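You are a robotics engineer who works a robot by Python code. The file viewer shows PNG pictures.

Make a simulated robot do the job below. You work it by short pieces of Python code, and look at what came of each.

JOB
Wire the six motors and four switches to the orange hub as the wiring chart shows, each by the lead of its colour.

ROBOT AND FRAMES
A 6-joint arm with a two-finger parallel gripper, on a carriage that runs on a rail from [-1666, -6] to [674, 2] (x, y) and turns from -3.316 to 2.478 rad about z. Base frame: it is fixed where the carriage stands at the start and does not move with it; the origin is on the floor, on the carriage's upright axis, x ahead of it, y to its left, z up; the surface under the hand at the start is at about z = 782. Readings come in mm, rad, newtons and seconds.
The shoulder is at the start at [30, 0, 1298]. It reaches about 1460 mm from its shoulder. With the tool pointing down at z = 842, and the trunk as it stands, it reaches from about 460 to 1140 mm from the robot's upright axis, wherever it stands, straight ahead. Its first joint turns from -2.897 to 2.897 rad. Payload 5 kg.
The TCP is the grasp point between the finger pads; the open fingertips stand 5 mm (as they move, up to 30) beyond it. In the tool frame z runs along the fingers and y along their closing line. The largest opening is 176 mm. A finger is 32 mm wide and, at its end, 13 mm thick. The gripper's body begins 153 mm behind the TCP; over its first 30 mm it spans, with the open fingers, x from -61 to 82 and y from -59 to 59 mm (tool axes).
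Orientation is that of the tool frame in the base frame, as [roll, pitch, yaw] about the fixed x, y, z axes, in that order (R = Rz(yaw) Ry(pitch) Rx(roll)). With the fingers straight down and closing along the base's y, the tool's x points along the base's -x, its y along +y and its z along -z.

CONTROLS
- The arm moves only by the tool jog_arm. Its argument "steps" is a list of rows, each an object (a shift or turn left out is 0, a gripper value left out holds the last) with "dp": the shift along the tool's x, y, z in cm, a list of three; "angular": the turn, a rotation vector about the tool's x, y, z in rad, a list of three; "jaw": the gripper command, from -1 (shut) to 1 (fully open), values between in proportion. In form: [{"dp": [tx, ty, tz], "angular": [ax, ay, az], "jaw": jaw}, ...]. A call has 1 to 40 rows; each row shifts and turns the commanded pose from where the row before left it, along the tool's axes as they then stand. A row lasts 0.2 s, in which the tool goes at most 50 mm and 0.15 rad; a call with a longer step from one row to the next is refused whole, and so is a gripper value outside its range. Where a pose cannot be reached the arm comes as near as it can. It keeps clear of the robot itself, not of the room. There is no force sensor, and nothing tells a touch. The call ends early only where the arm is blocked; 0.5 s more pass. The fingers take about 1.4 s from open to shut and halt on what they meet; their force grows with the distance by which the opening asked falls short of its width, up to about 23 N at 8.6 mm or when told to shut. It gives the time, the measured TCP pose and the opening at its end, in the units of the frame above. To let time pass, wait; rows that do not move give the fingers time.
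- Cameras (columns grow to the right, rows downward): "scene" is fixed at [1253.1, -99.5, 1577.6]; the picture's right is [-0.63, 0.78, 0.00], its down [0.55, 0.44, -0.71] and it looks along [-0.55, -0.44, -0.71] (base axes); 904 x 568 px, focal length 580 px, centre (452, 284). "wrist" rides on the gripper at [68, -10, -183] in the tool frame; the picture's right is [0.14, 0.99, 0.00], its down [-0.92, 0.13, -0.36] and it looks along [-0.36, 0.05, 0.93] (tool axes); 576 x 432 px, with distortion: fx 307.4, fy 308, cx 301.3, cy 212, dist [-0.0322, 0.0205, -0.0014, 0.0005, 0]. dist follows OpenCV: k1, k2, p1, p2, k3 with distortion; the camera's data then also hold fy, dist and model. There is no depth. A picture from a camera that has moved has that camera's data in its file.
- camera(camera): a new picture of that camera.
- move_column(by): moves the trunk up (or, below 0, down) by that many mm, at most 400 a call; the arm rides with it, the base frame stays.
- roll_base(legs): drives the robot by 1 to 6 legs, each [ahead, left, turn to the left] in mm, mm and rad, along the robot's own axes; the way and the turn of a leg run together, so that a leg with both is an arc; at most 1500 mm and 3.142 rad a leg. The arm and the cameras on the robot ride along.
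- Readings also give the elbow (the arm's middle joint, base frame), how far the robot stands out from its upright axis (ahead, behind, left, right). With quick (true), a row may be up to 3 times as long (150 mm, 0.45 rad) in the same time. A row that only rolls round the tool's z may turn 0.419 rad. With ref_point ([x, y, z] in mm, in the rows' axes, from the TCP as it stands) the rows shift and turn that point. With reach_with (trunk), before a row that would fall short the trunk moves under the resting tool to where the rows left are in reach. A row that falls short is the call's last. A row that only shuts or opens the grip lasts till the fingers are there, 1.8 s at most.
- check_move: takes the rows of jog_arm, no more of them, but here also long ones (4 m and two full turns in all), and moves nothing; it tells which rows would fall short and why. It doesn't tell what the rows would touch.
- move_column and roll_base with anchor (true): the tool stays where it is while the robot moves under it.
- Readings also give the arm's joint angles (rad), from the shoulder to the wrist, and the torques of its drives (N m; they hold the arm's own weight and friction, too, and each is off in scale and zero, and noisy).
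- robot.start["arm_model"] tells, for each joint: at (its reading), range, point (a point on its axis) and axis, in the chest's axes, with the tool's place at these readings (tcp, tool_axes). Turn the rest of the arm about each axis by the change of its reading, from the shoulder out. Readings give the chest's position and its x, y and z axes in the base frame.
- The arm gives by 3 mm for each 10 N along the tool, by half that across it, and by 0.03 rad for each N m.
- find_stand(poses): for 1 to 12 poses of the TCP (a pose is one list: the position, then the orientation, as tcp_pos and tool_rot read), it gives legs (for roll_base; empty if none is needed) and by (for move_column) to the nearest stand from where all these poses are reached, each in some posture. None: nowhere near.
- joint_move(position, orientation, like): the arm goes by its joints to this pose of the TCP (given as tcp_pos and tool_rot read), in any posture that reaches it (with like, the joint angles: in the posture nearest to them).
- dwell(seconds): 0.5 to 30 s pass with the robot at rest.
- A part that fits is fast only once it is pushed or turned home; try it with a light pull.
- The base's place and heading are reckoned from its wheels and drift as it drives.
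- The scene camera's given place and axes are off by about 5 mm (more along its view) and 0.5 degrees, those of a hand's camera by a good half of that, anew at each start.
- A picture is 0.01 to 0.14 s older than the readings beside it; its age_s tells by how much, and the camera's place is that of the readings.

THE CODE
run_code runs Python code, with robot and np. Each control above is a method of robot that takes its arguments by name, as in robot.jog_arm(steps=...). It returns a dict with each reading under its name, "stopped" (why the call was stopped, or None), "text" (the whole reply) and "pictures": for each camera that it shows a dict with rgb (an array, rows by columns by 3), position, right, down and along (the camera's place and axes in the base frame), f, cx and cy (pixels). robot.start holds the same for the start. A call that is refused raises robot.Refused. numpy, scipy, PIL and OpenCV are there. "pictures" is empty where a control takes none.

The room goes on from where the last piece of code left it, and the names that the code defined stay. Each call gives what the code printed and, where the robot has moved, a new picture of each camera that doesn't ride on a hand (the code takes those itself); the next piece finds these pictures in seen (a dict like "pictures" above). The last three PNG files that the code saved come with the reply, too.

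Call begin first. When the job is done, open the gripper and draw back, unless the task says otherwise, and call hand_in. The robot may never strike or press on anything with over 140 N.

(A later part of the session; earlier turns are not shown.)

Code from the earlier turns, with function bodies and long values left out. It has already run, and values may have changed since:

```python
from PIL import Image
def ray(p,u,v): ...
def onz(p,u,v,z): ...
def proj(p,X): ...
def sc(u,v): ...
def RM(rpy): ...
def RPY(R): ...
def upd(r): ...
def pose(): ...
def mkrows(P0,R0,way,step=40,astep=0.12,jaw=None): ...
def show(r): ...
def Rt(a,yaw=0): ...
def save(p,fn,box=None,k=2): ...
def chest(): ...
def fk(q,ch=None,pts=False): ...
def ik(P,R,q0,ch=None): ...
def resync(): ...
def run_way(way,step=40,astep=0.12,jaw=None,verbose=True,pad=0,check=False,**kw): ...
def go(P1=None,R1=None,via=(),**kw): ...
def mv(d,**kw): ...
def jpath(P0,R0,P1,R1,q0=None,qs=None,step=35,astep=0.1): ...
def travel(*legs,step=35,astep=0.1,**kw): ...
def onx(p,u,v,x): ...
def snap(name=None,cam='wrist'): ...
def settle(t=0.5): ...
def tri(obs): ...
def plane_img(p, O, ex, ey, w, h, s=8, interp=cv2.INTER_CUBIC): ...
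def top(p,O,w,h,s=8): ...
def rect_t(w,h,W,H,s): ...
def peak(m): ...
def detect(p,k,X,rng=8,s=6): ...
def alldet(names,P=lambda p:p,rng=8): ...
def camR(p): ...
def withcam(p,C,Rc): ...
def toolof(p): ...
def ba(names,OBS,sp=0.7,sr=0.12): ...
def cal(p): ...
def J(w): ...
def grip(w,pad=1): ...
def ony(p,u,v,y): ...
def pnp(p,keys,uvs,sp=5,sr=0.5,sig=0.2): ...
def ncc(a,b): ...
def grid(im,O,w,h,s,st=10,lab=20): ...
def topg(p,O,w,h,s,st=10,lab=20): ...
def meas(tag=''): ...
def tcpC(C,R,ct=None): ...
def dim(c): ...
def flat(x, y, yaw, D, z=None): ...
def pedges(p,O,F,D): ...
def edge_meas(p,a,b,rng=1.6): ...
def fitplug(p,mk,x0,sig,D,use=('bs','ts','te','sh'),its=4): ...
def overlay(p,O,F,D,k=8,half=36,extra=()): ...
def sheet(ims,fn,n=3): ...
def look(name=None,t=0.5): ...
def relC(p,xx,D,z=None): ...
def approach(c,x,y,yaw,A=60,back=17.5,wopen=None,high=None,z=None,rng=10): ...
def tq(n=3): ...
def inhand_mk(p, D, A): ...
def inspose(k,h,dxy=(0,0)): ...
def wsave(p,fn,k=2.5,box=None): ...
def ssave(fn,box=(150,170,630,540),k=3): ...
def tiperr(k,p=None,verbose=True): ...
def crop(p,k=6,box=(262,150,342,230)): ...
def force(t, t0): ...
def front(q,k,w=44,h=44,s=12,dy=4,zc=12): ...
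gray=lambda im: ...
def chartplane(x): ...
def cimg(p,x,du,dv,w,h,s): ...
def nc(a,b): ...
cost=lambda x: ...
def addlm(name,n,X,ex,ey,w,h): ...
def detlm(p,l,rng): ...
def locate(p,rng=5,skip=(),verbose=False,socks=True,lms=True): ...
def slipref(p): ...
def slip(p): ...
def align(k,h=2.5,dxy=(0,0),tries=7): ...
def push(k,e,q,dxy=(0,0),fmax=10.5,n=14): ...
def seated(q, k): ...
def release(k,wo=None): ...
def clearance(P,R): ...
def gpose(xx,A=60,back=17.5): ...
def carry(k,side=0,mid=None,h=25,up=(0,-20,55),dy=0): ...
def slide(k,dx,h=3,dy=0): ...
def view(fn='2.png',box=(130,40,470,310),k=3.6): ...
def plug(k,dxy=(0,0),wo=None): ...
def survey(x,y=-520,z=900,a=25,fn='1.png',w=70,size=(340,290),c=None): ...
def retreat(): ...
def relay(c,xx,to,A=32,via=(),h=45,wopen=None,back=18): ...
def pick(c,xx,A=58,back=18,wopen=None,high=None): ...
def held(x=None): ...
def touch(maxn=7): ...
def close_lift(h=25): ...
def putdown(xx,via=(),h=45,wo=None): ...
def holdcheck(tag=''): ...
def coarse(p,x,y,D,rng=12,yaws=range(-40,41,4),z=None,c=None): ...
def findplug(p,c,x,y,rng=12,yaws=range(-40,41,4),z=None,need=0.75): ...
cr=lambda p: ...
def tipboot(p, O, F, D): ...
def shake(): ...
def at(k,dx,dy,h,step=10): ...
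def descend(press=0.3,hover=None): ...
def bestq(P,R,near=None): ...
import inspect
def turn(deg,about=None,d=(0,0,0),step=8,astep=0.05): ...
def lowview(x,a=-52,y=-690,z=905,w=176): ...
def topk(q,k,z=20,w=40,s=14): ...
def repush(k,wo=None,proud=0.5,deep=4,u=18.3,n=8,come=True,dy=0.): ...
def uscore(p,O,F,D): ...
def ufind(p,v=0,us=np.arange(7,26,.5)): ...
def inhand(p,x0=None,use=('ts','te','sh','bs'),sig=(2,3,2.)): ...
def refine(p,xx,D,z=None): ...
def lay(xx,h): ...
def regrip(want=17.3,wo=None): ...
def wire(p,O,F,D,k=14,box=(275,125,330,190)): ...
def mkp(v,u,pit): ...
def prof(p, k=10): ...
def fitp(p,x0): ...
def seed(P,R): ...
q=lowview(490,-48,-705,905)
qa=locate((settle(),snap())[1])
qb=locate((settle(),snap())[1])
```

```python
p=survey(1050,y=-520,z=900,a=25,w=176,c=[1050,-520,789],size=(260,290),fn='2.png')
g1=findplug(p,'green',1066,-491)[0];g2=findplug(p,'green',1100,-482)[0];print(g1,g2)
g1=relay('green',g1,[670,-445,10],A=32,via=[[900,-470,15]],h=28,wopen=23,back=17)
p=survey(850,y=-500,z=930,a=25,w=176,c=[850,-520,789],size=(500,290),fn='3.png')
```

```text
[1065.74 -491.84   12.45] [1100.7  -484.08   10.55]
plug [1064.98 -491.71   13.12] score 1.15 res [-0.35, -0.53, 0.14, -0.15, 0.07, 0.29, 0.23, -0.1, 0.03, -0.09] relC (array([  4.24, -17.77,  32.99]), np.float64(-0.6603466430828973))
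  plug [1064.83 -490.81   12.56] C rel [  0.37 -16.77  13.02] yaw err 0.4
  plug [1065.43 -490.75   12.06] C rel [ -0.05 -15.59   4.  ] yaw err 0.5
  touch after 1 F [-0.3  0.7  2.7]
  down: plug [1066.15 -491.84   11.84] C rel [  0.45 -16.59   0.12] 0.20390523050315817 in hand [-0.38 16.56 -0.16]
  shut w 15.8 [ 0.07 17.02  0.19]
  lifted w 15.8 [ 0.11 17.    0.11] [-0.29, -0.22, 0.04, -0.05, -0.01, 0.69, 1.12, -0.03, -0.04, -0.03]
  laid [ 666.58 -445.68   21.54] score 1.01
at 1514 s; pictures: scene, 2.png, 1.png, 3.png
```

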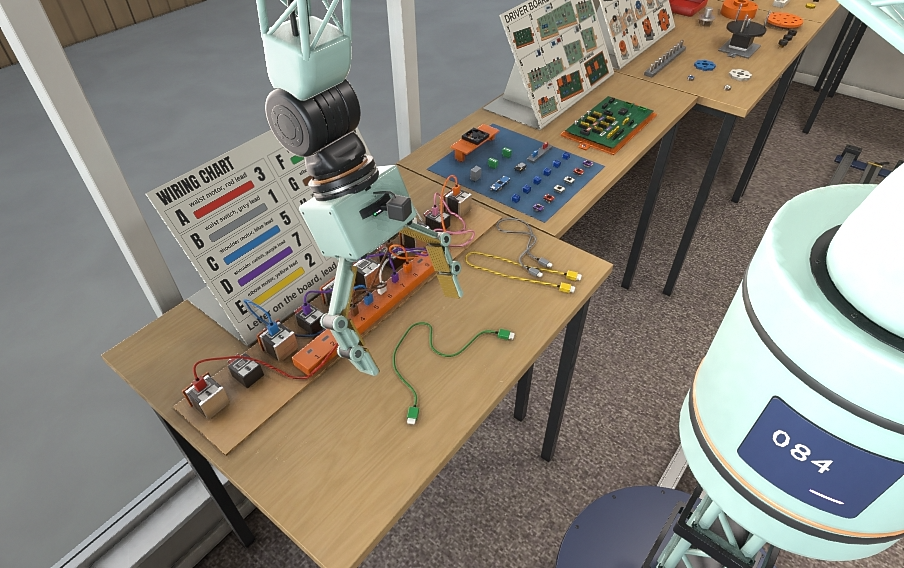

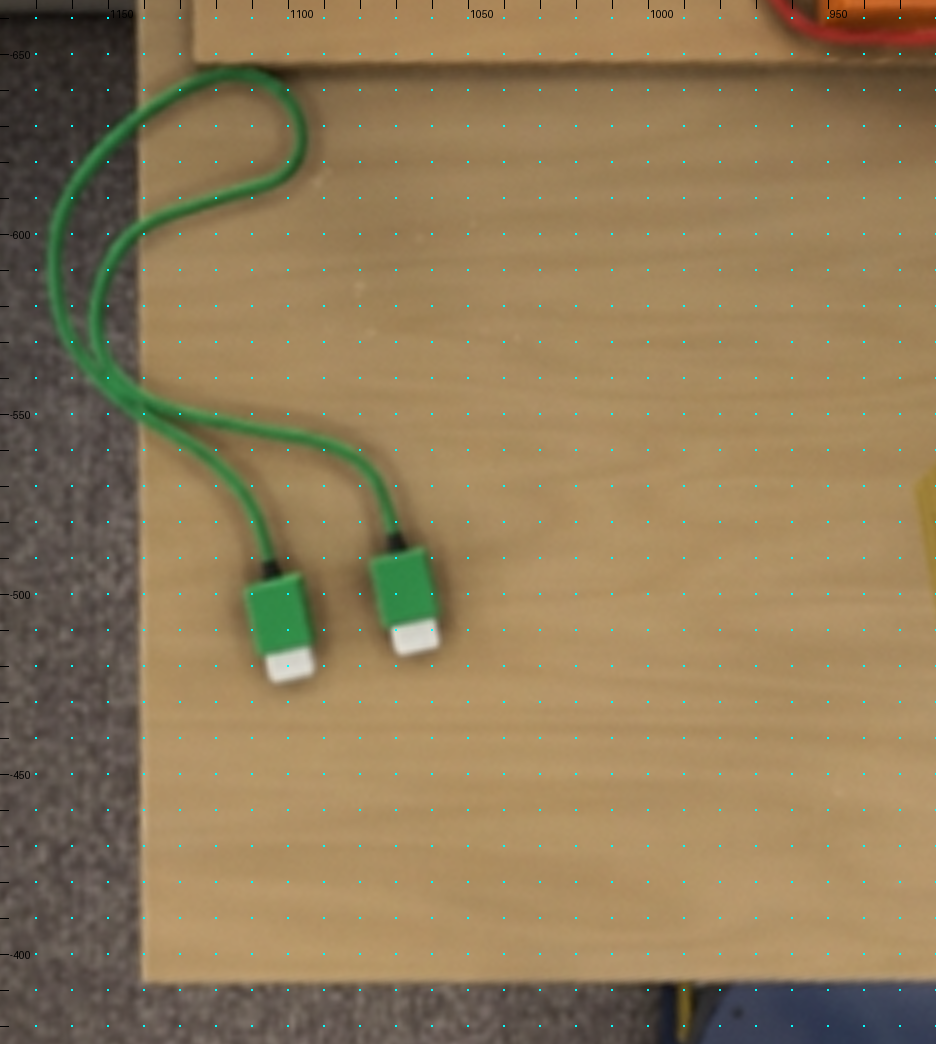

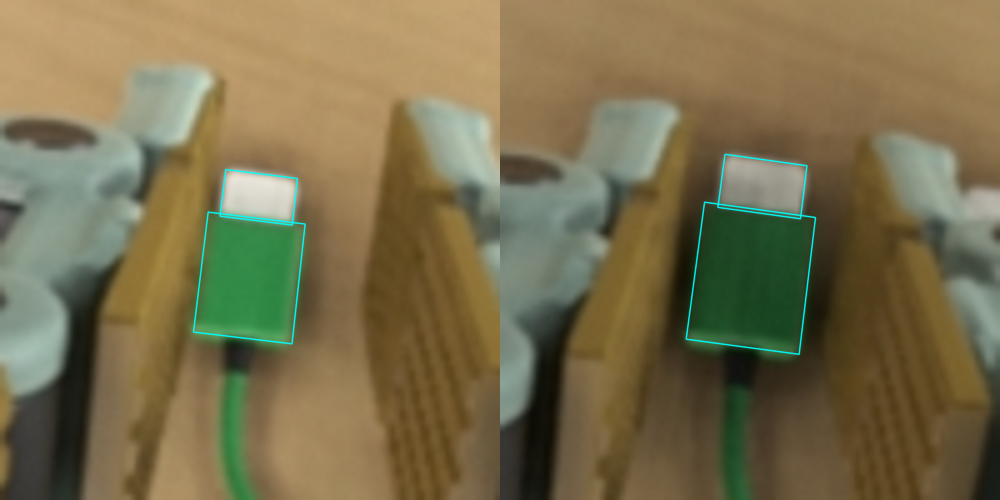

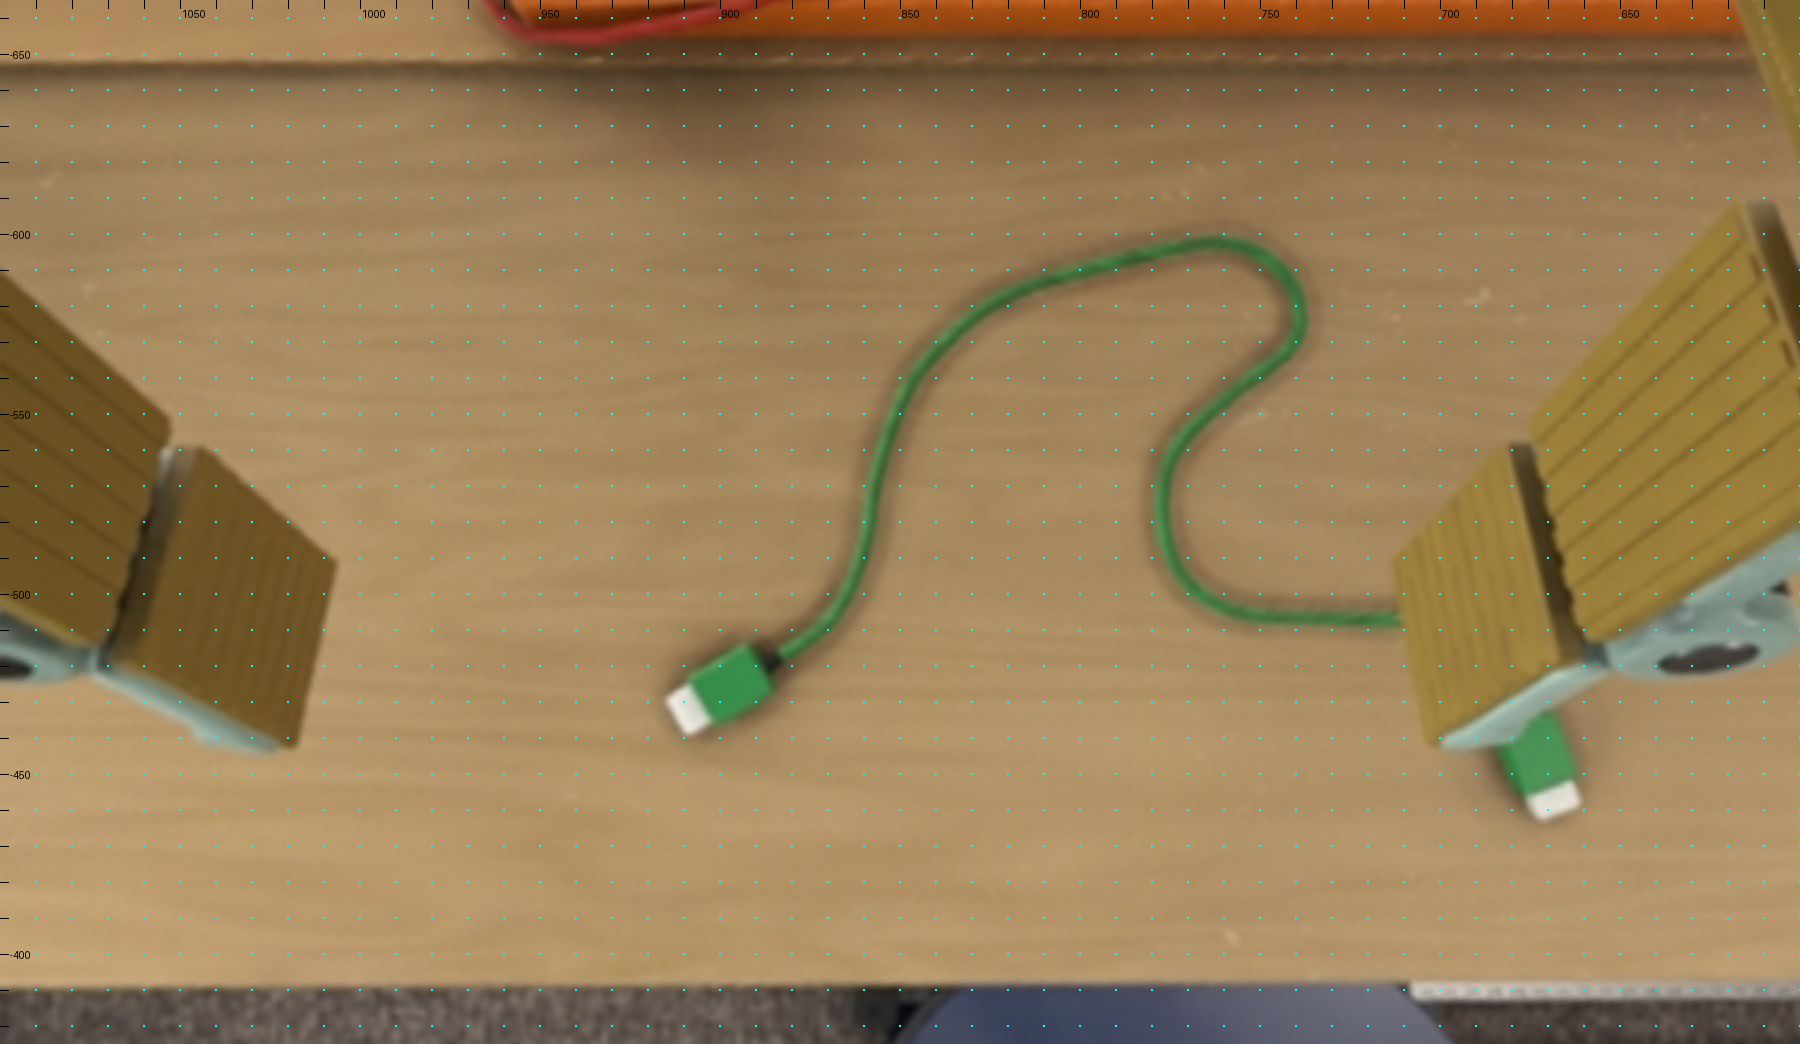

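```python
p=survey(690,y=-500,z=900,a=25,w=176,c=[700,-520,789],size=(300,290),fn='2.png')
g1=findplug(p,'green',g1[0],g1[1],12,range(0,45,3))[0];print(g1)
pick('green',g1,A=60,back=17,wopen=25)
holdcheck();shake();holdcheck('shaken')
travel(([640,-490,870],Rt(40,5)),([630,-580,895],Rt(5,0)),step=22,astep=0.08,verbose=False)
P,R=inspose('9',30,(0,55));travel((P,R),step=20,astep=0.08,verbose=False)
holdcheck();view('2.png');ssave('3.png')
```

```text
[ 667.79 -445.98   21.46]
clear {'hub': 24, 'dev': 40, 'plug': 16, 'chart': 58}
plug [ 668.31 -446.9    21.5 ] score 0.79 res [0.02, 0.29, 0.1, 0.07, -0.14, -0.08, -0.06, -0.11, -0.14, 0.06] relC (array([  4.41, -15.72,  33.52]), np.float64(0.056644189291158144))
  plug [ 668.43 -447.82   21.71] C rel [ -0.12 -16.32  10.1 ] yaw err -0.1
  plug [ 668.44 -447.54   21.64] C rel [ -0.01 -18.04   3.47] yaw err -0.0
  touch after 0 F [ 0.2 -0.9  2.5]
  down: plug [ 668.02 -446.3    21.23] C rel [  0.13 -17.98  -0.02] 0.3162234520294253 in hand [ 0.   17.99 -0.28]
  shut w 16.1 [ 0.05 18.17 -0.3 ]
  lifted w 16.1 [ 0.06 18.21 -0.14] [0.3, -0.45, 0.18, -0.1, 0.16, -0.32, 0.03, -0.18, 0.1]
  hold  w 16.1 u 18.31
  hold shaken w 16.1 u 18.32
  hold  w 16.1 u 18.30
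at 1539 s; pictures: scene, 1.png, 2.png, 3.png
```

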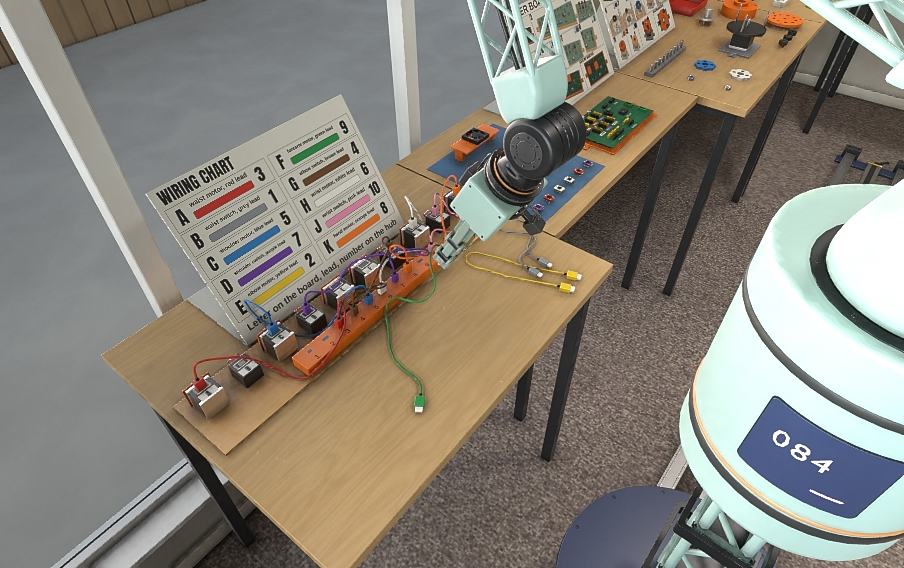

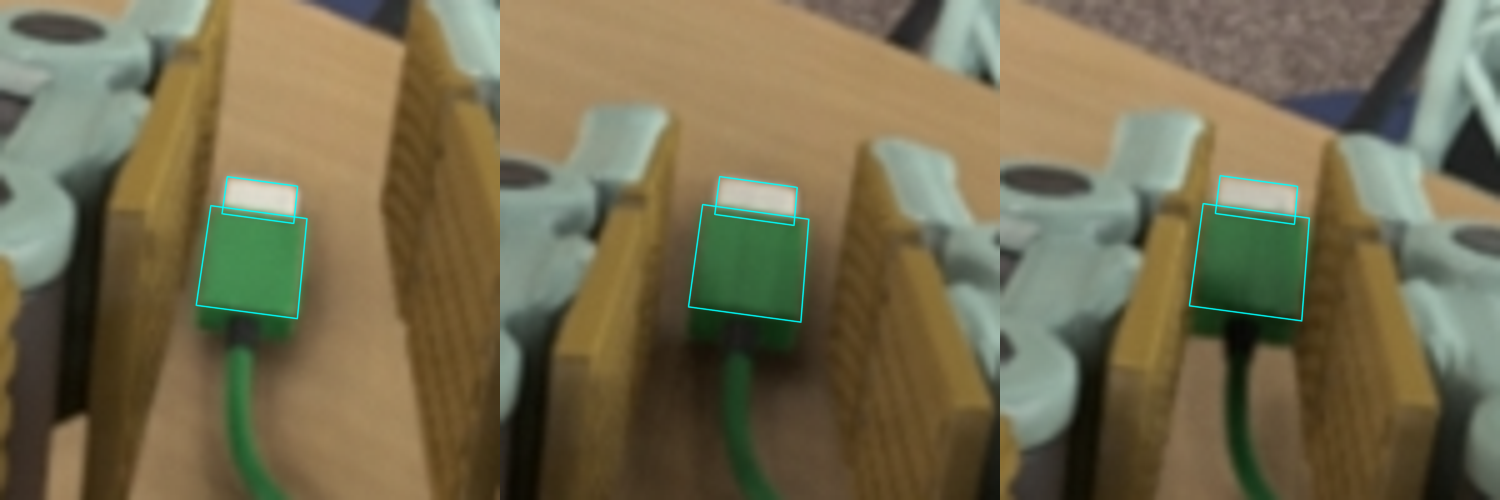

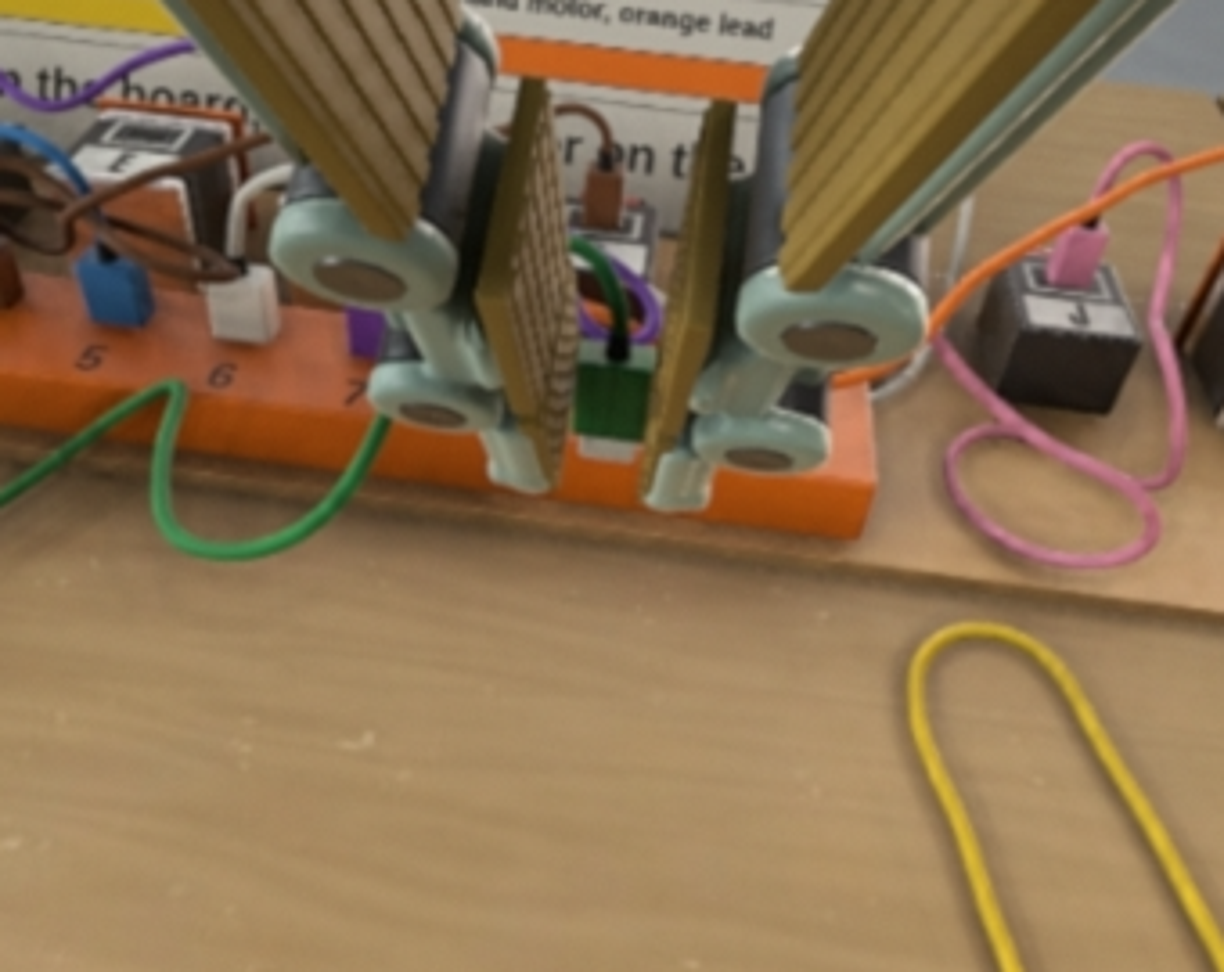

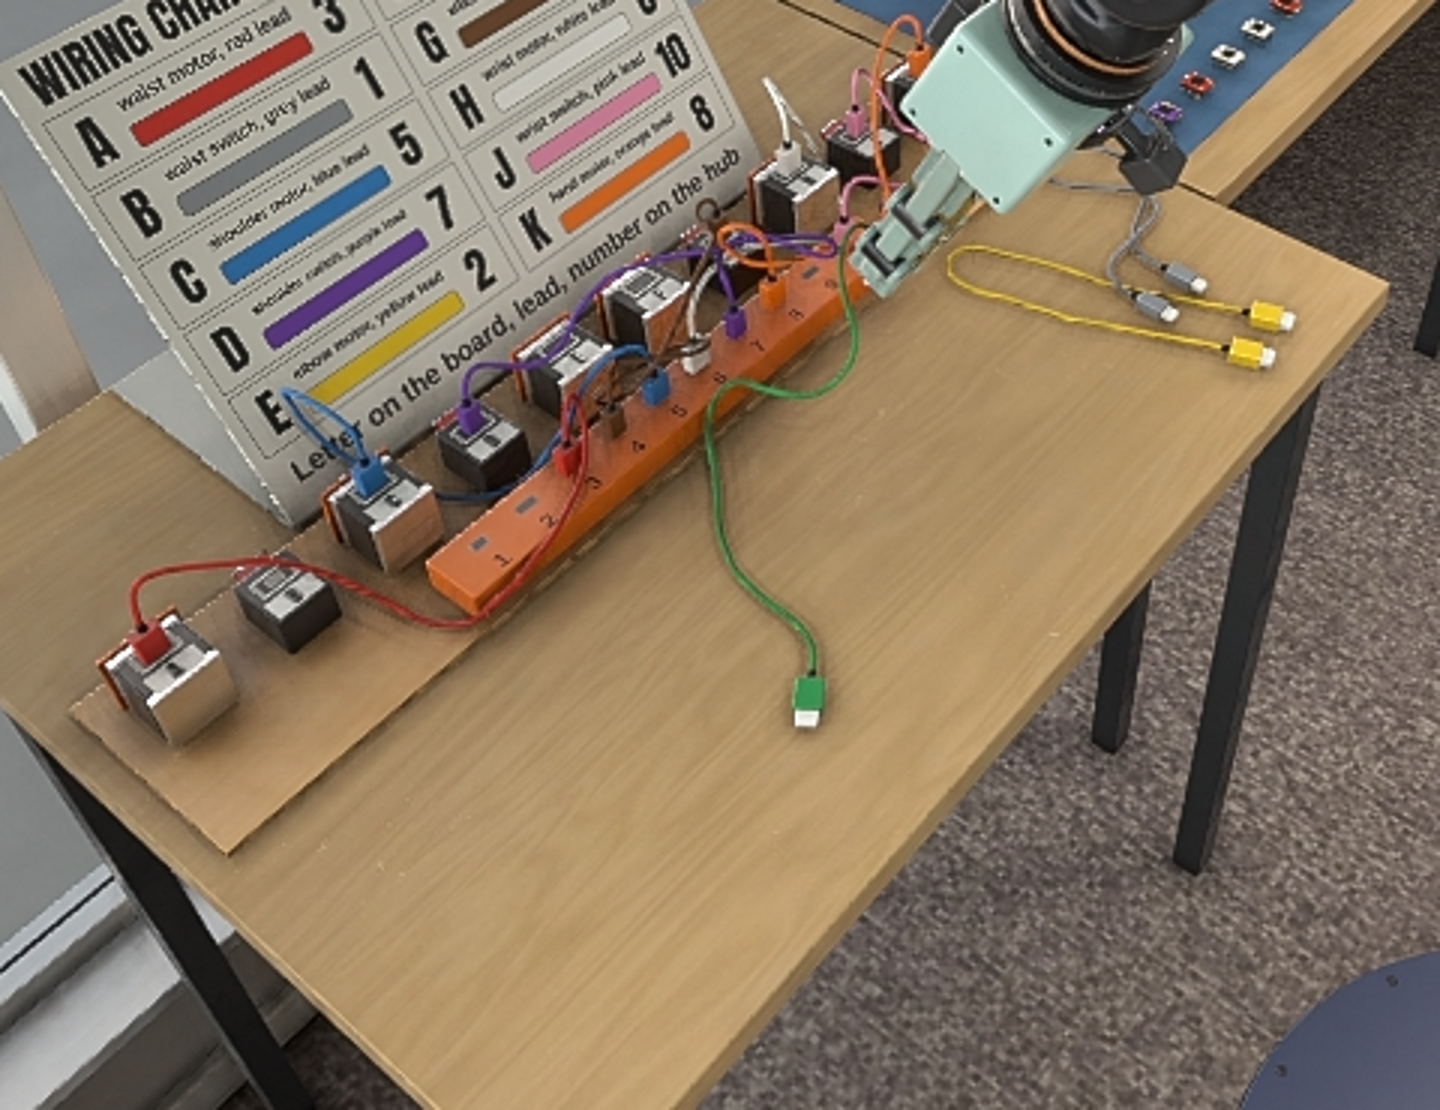

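```python
at('9',-3,48,7);at('9',-3,18,6,step=6);view('2.png');at('9',-3,0,5.5,step=4)
holdcheck();tiperr('9');view('1.png');ssave('3.png',box=(330,190,530,360),k=6)
```

```text
hold  w 16.1 u 18.30
  tip-socket [1.29 1.24 3.95] rot [ 0.46 -0.21  0.02] n 5 rms 0.05 tq [-6.89, -41.3, 1.27, 6.35, -0.09, -1.22, 0.35]
at 1545 s; pictures: scene, 2.png, 1.png, 3.png
```

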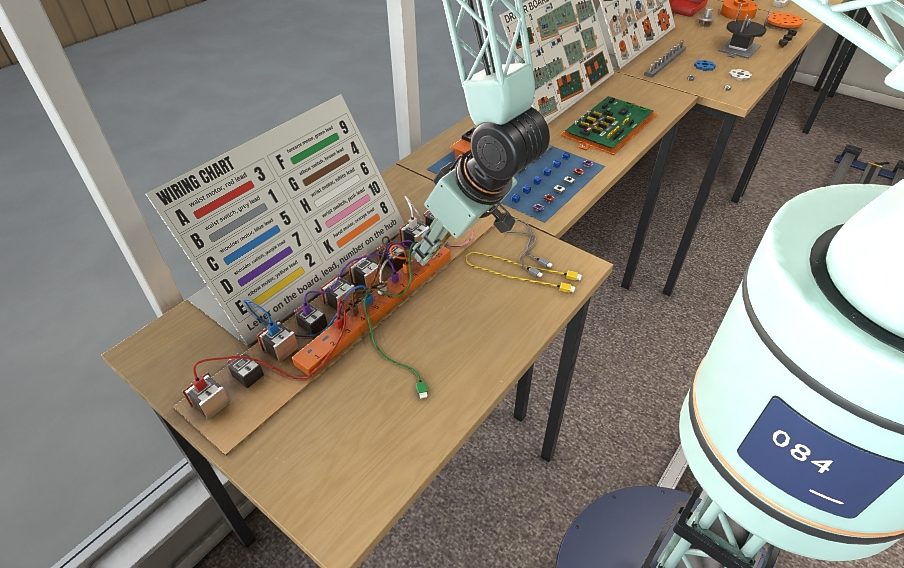

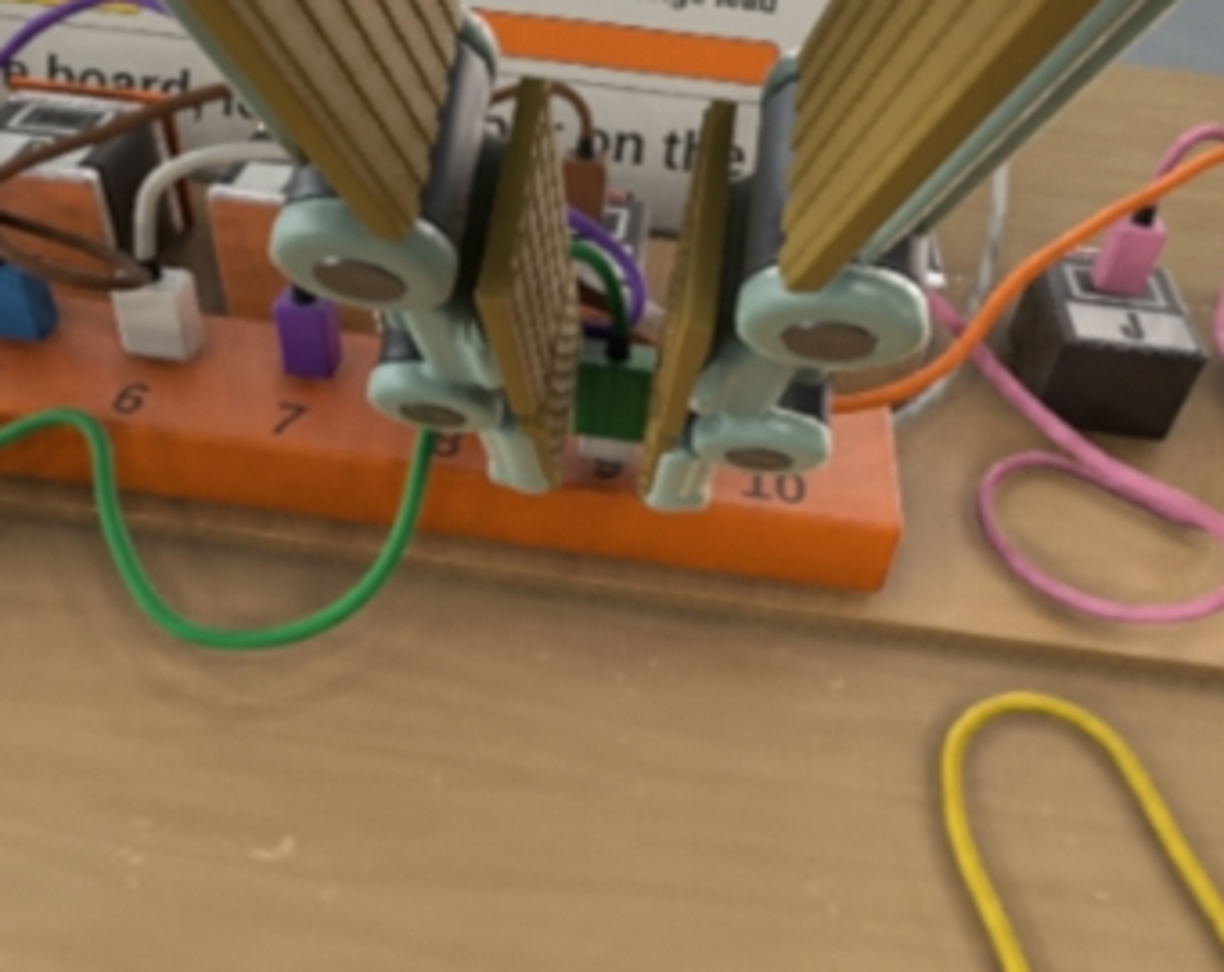

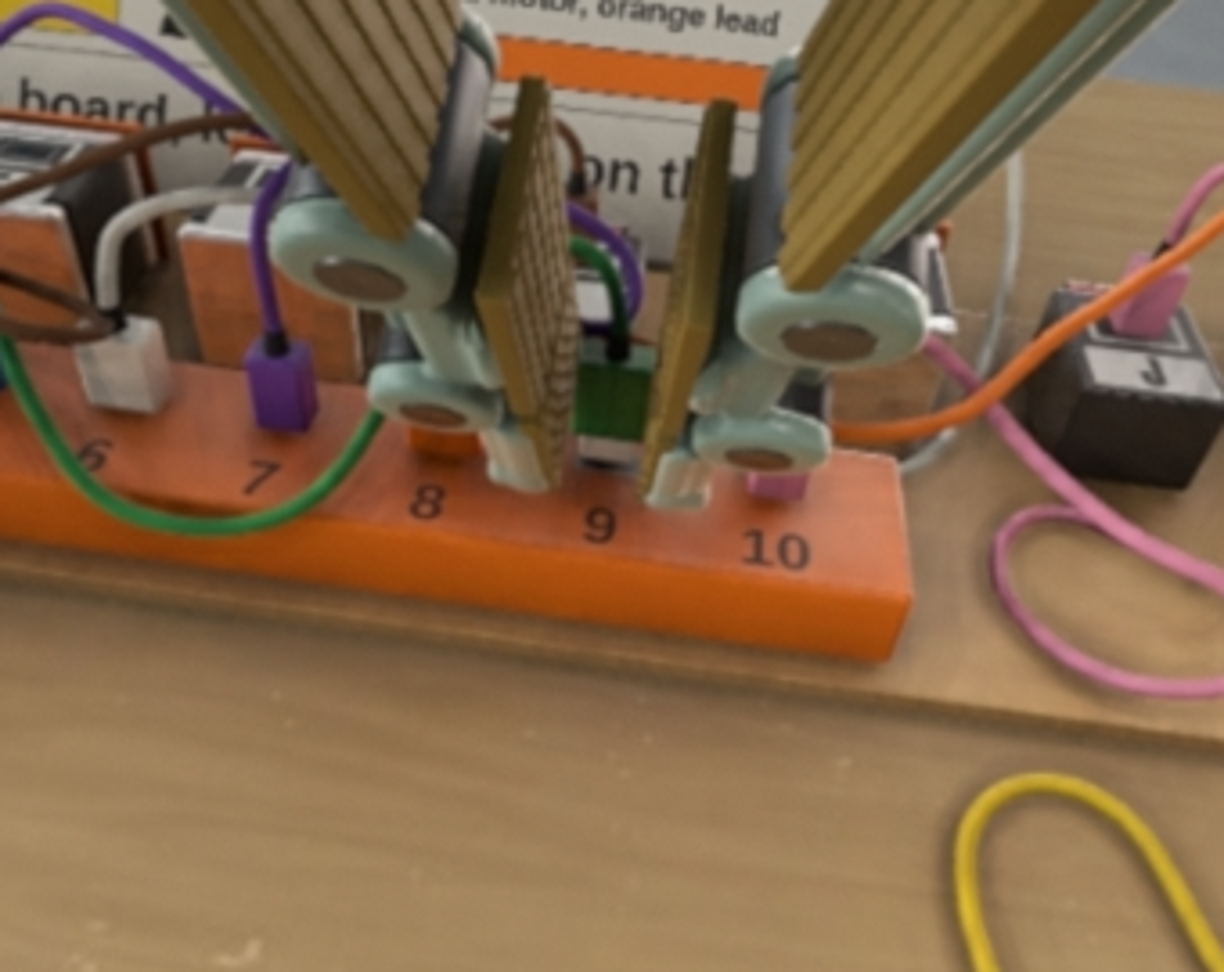

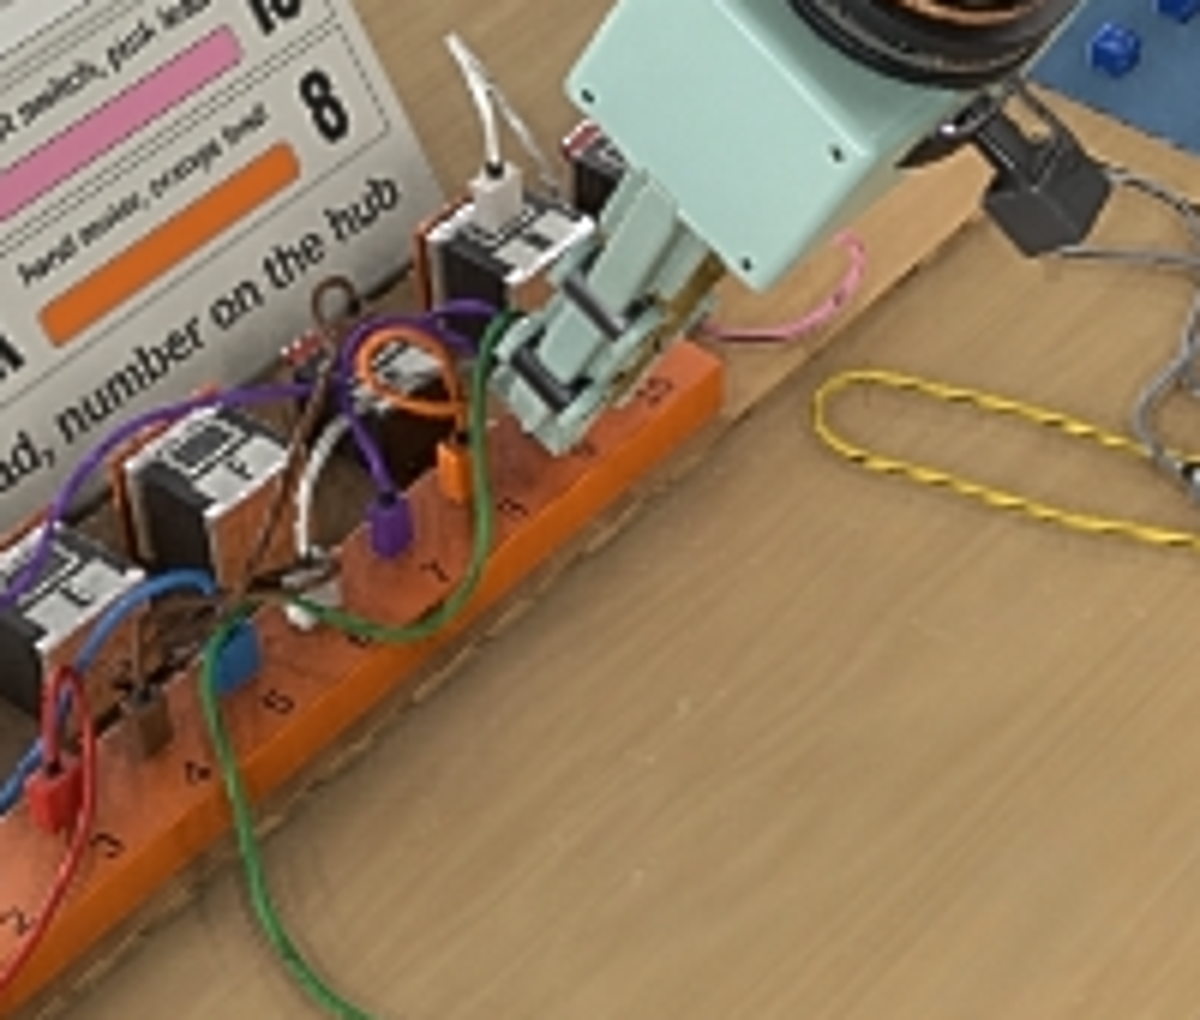

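```python
print(tiperr('9',verbose=False)[2]['ks'])
st=plug('9',wo=22);print(st)
if st=='home':
    mv([0,20,14],step=8,verbose=False);view('3.png');mv([0,10,55],step=20,verbose=False)
    p=survey(820,y=-520,z=900,a=25,w=176,c=[800,-540,789],size=(330,290),fn='2.png')
    g2=findplug(p,'green',850,-490,40,range(-100,1,4))[0];print(g2,[clearance(*gpose(g2,A_,17.5)) for A_ in(58,60)])
```

```text
['ch2_88', 'cb2_140', 'cb2_762', 'LJ', 'LK']
  aligned after 1 [0.36 0.31 2.15] rot [-0.25 -0.13  0.05] n 5 rms 0.05
  cmd 0.6 tip [0.32 0.26 1.21] slip 0.1 (0.99) depth 1.3 F [-0.3  0.7  0.9] n 5
  cmd -0.9 tip [-0.73  0.23 -0.06] slip 0.1 (0.99) depth 0.0 F [ 1.8 -1.7 -0. ] n 5
  cmd -2.4 tip [-0.73  0.26 -0.51] slip 0.1 (0.99) depth -0.4 F [ 1.3 -1.5  3.3] n 5
  cmd -3.9 tip [-0.63  0.27 -0.95] slip 0.1 (0.99) depth -0.9 F [ 1.4 -1.5  4.3] n 5
  cmd -5.4 tip [-0.14  0.29 -2.63] slip 0.0 (0.99) depth -2.6 F [ 2.6 -1.3  6.4] n 5
  cmd -6.9 tip [-0.15  0.35 -2.8 ] slip 0.1 (0.99) depth -2.7 F [ 2.1 -0.8  7.8] n 5
  cmd -8.4 tip [-0.05  0.28 -5.13] slip -0.0 (0.87) depth -5.1 F [-0.7 -0.3  3.8] n 4
  cmd -9.9 tip [ 0.07  0.27 -6.73] slip -0.1 (0.82) depth -6.8 F [ 0.3 -1.8  4.2] n 4
  cmd -11.4 tip [ 0.04  0.29 -6.96] slip -0.2 (0.81) depth -7.2 F [0.6 2.9 9.4] n 4
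  cmd -12.9 tip [ 0.08  0.28 -7.  ] slip -0.1 (0.83) depth -7.1 F [-2.1  1.6 10.5] n 4
  cmd -14.4 tip [ 0.18 -0.03 -7.17] slip 0.1 (0.79) depth -7.1 F [ 1.   0.7 13.2] n 4
  -> home
  released; seat [0.17, 9, 1.02, 4]
  seat [0.12, 14, 0.81, 5]
home
[ 857.7  -487.34  -36.99] [{'hub': 30, 'dev': 33, 'plug': 5, 'chart': 69}, {'hub': 24, 'dev': 27, 'plug': 0, 'chart': 59}]
at 1576 s; pictures: scene, 1.png, 3.png, 2.png
```

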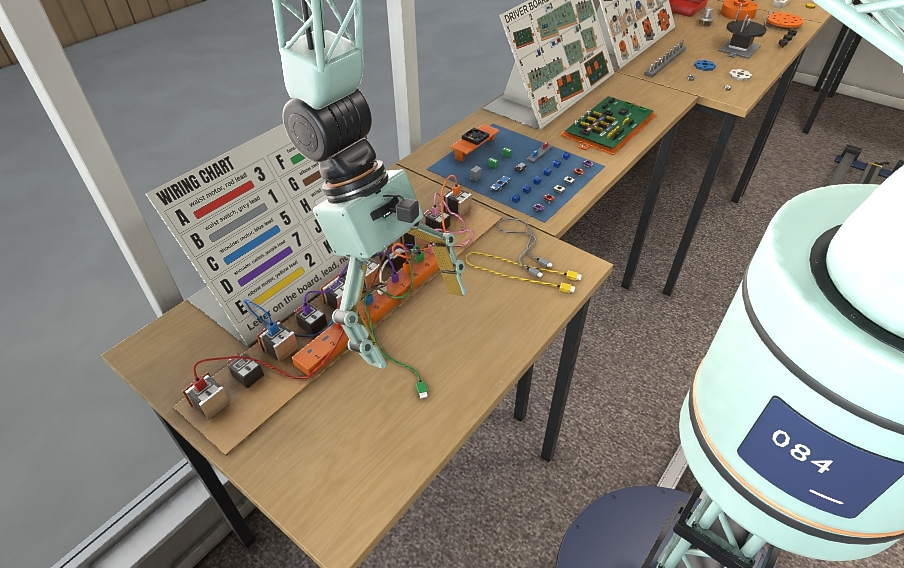

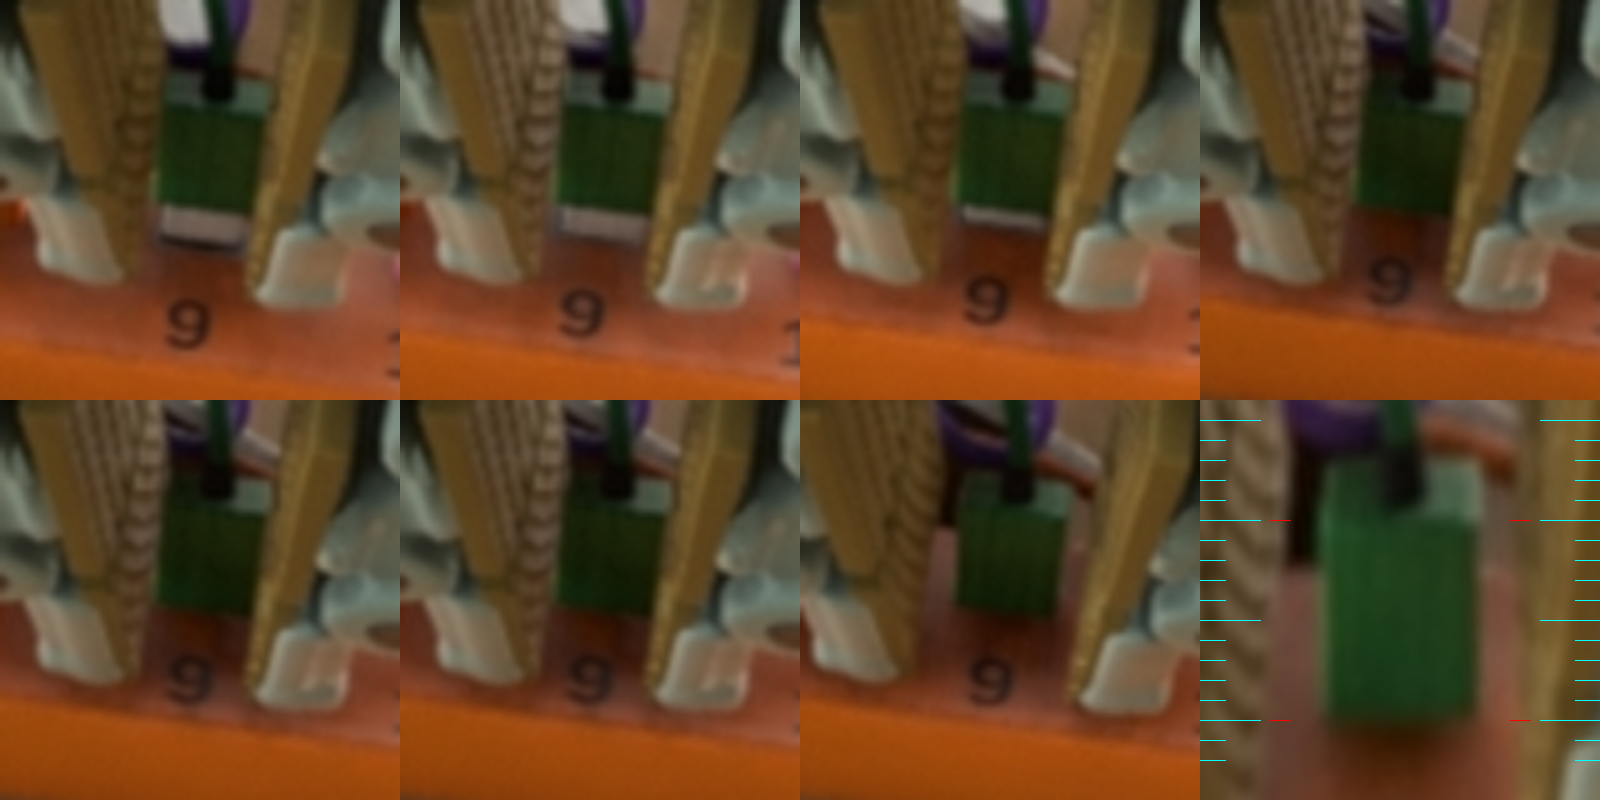

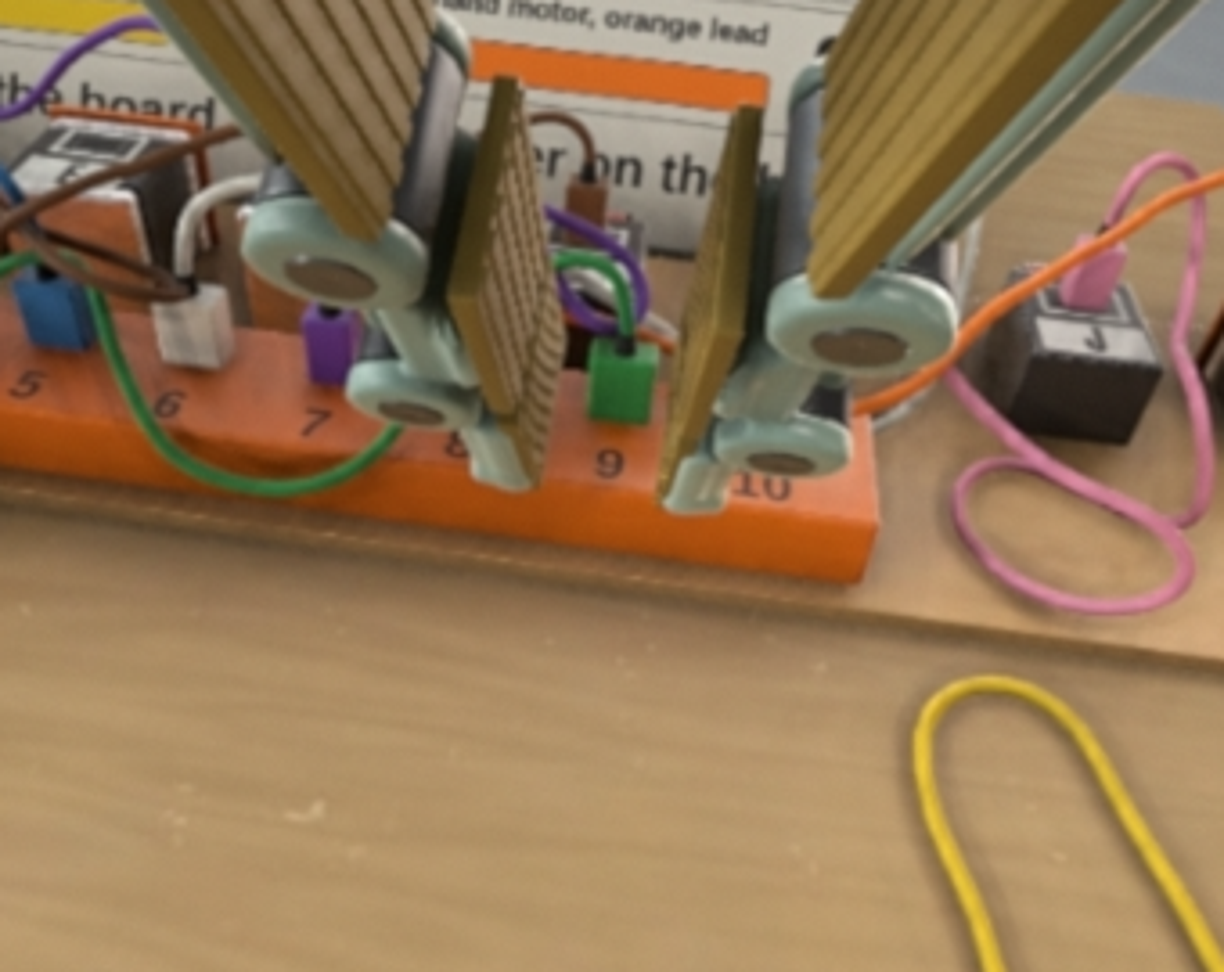

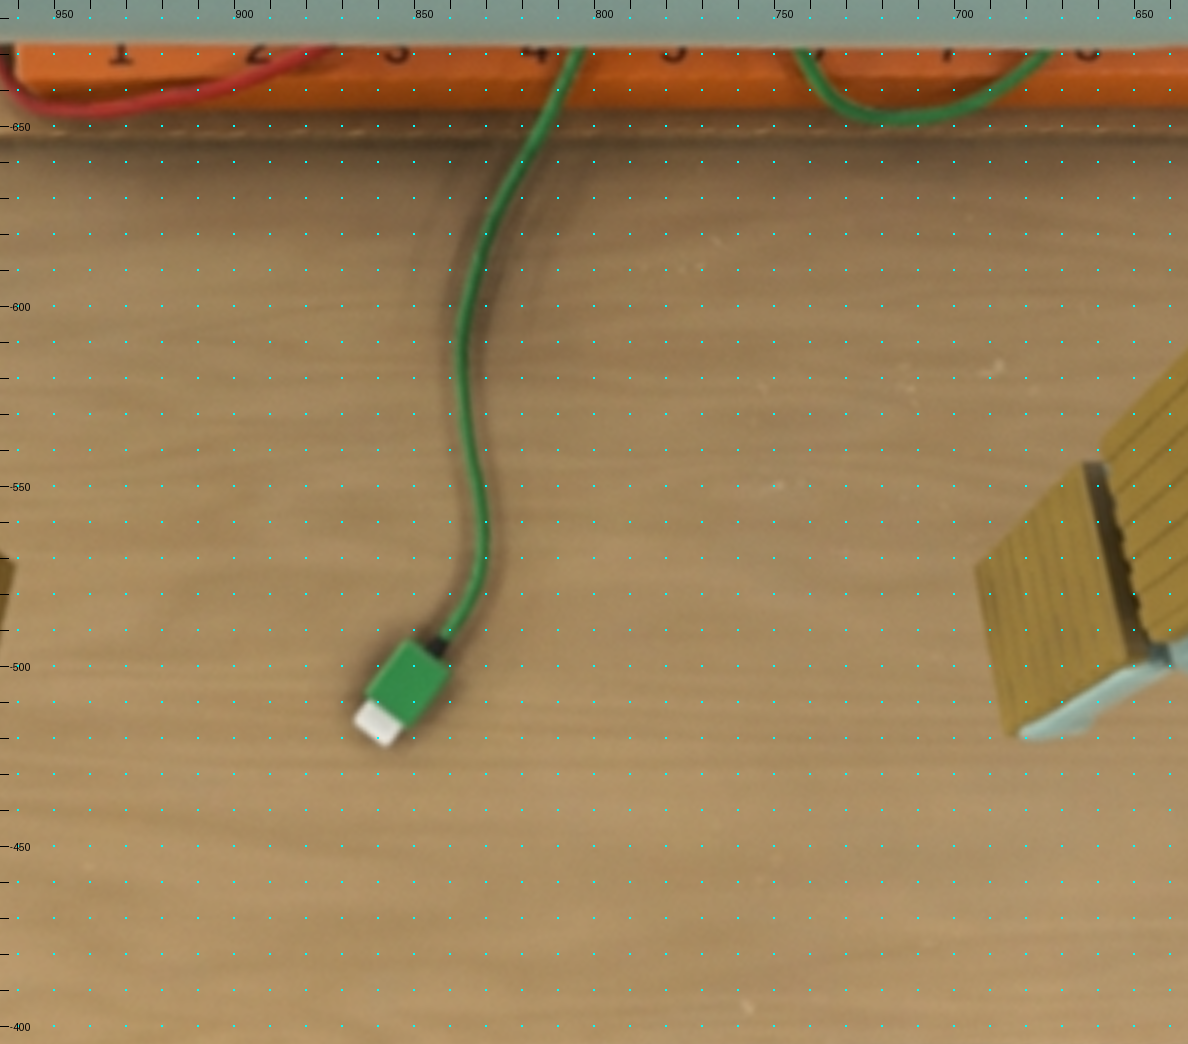

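```python
for xx in([850,-480,-50],[850,-480,-60],[850,-480,-75],[830,-465,-45],[830,-465,-60]): print(xx,clearance(*gpose(xx,59,17.5)))
g2=relay('green',g2,[838,-468,-72],A=35,h=14,wopen=24,back=17)
print(clearance(*gpose(g2,59,17.5)));view('2.png')
```

```text
[850, -480, -50] {'hub': 27, 'dev': 52, 'plug': 21, 'chart': 113}
[850, -480, -60] {'hub': 35, 'dev': 81, 'plug': 40, 'chart': 152}
[850, -480, -75] {'hub': 70, 'dev': 124, 'plug': 85, 'chart': 204}
[830, -465, -45] {'hub': 28, 'dev': 54, 'plug': 24, 'chart': 108}
[830, -465, -60] {'hub': 47, 'dev': 87, 'plug': 52, 'chart': 165}
plug [ 857.17 -487.2   -37.48] score 1.14 res [-0.11, -0.05, 0.03, -0.23, 0.16, 0.13, -0.01, -0.01, 0.1, -0.14] relC (array([  2.94, -13.72,  32.29]), np.float64(0.6185958898483787))
  plug [ 857.15 -487.22  -37.68] C rel [ -0.2  -16.55  11.58] yaw err 0.3
  plug [ 856.76 -487.66  -38.04] C rel [ -0.51 -17.52   3.95] yaw err 0.6
  touch after 0 F [-0.6  0.5  3.1]
  down: plug [ 855.99 -487.67  -38.34] C rel [  0.31 -16.46   0.17] 0.5156731338019627 in hand [-0.17 16.4  -0.46]
  shut w 16.0 [ 0.09 16.83  0.37]
  lifted w 16.0 [ 0.14 16.8   0.32] [-0.27, -0.29, -0.0, -0.15, 0.05, 0.81, 0.45, 0.08, 0.07, -0.09]
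  laid [ 827.91 -466.11  -35.39] score 1.11
{'hub': 27, 'dev': 41, 'plug': 13, 'chart': 78}
at 1596 s; pictures: scene, 1.png, 2.png
```

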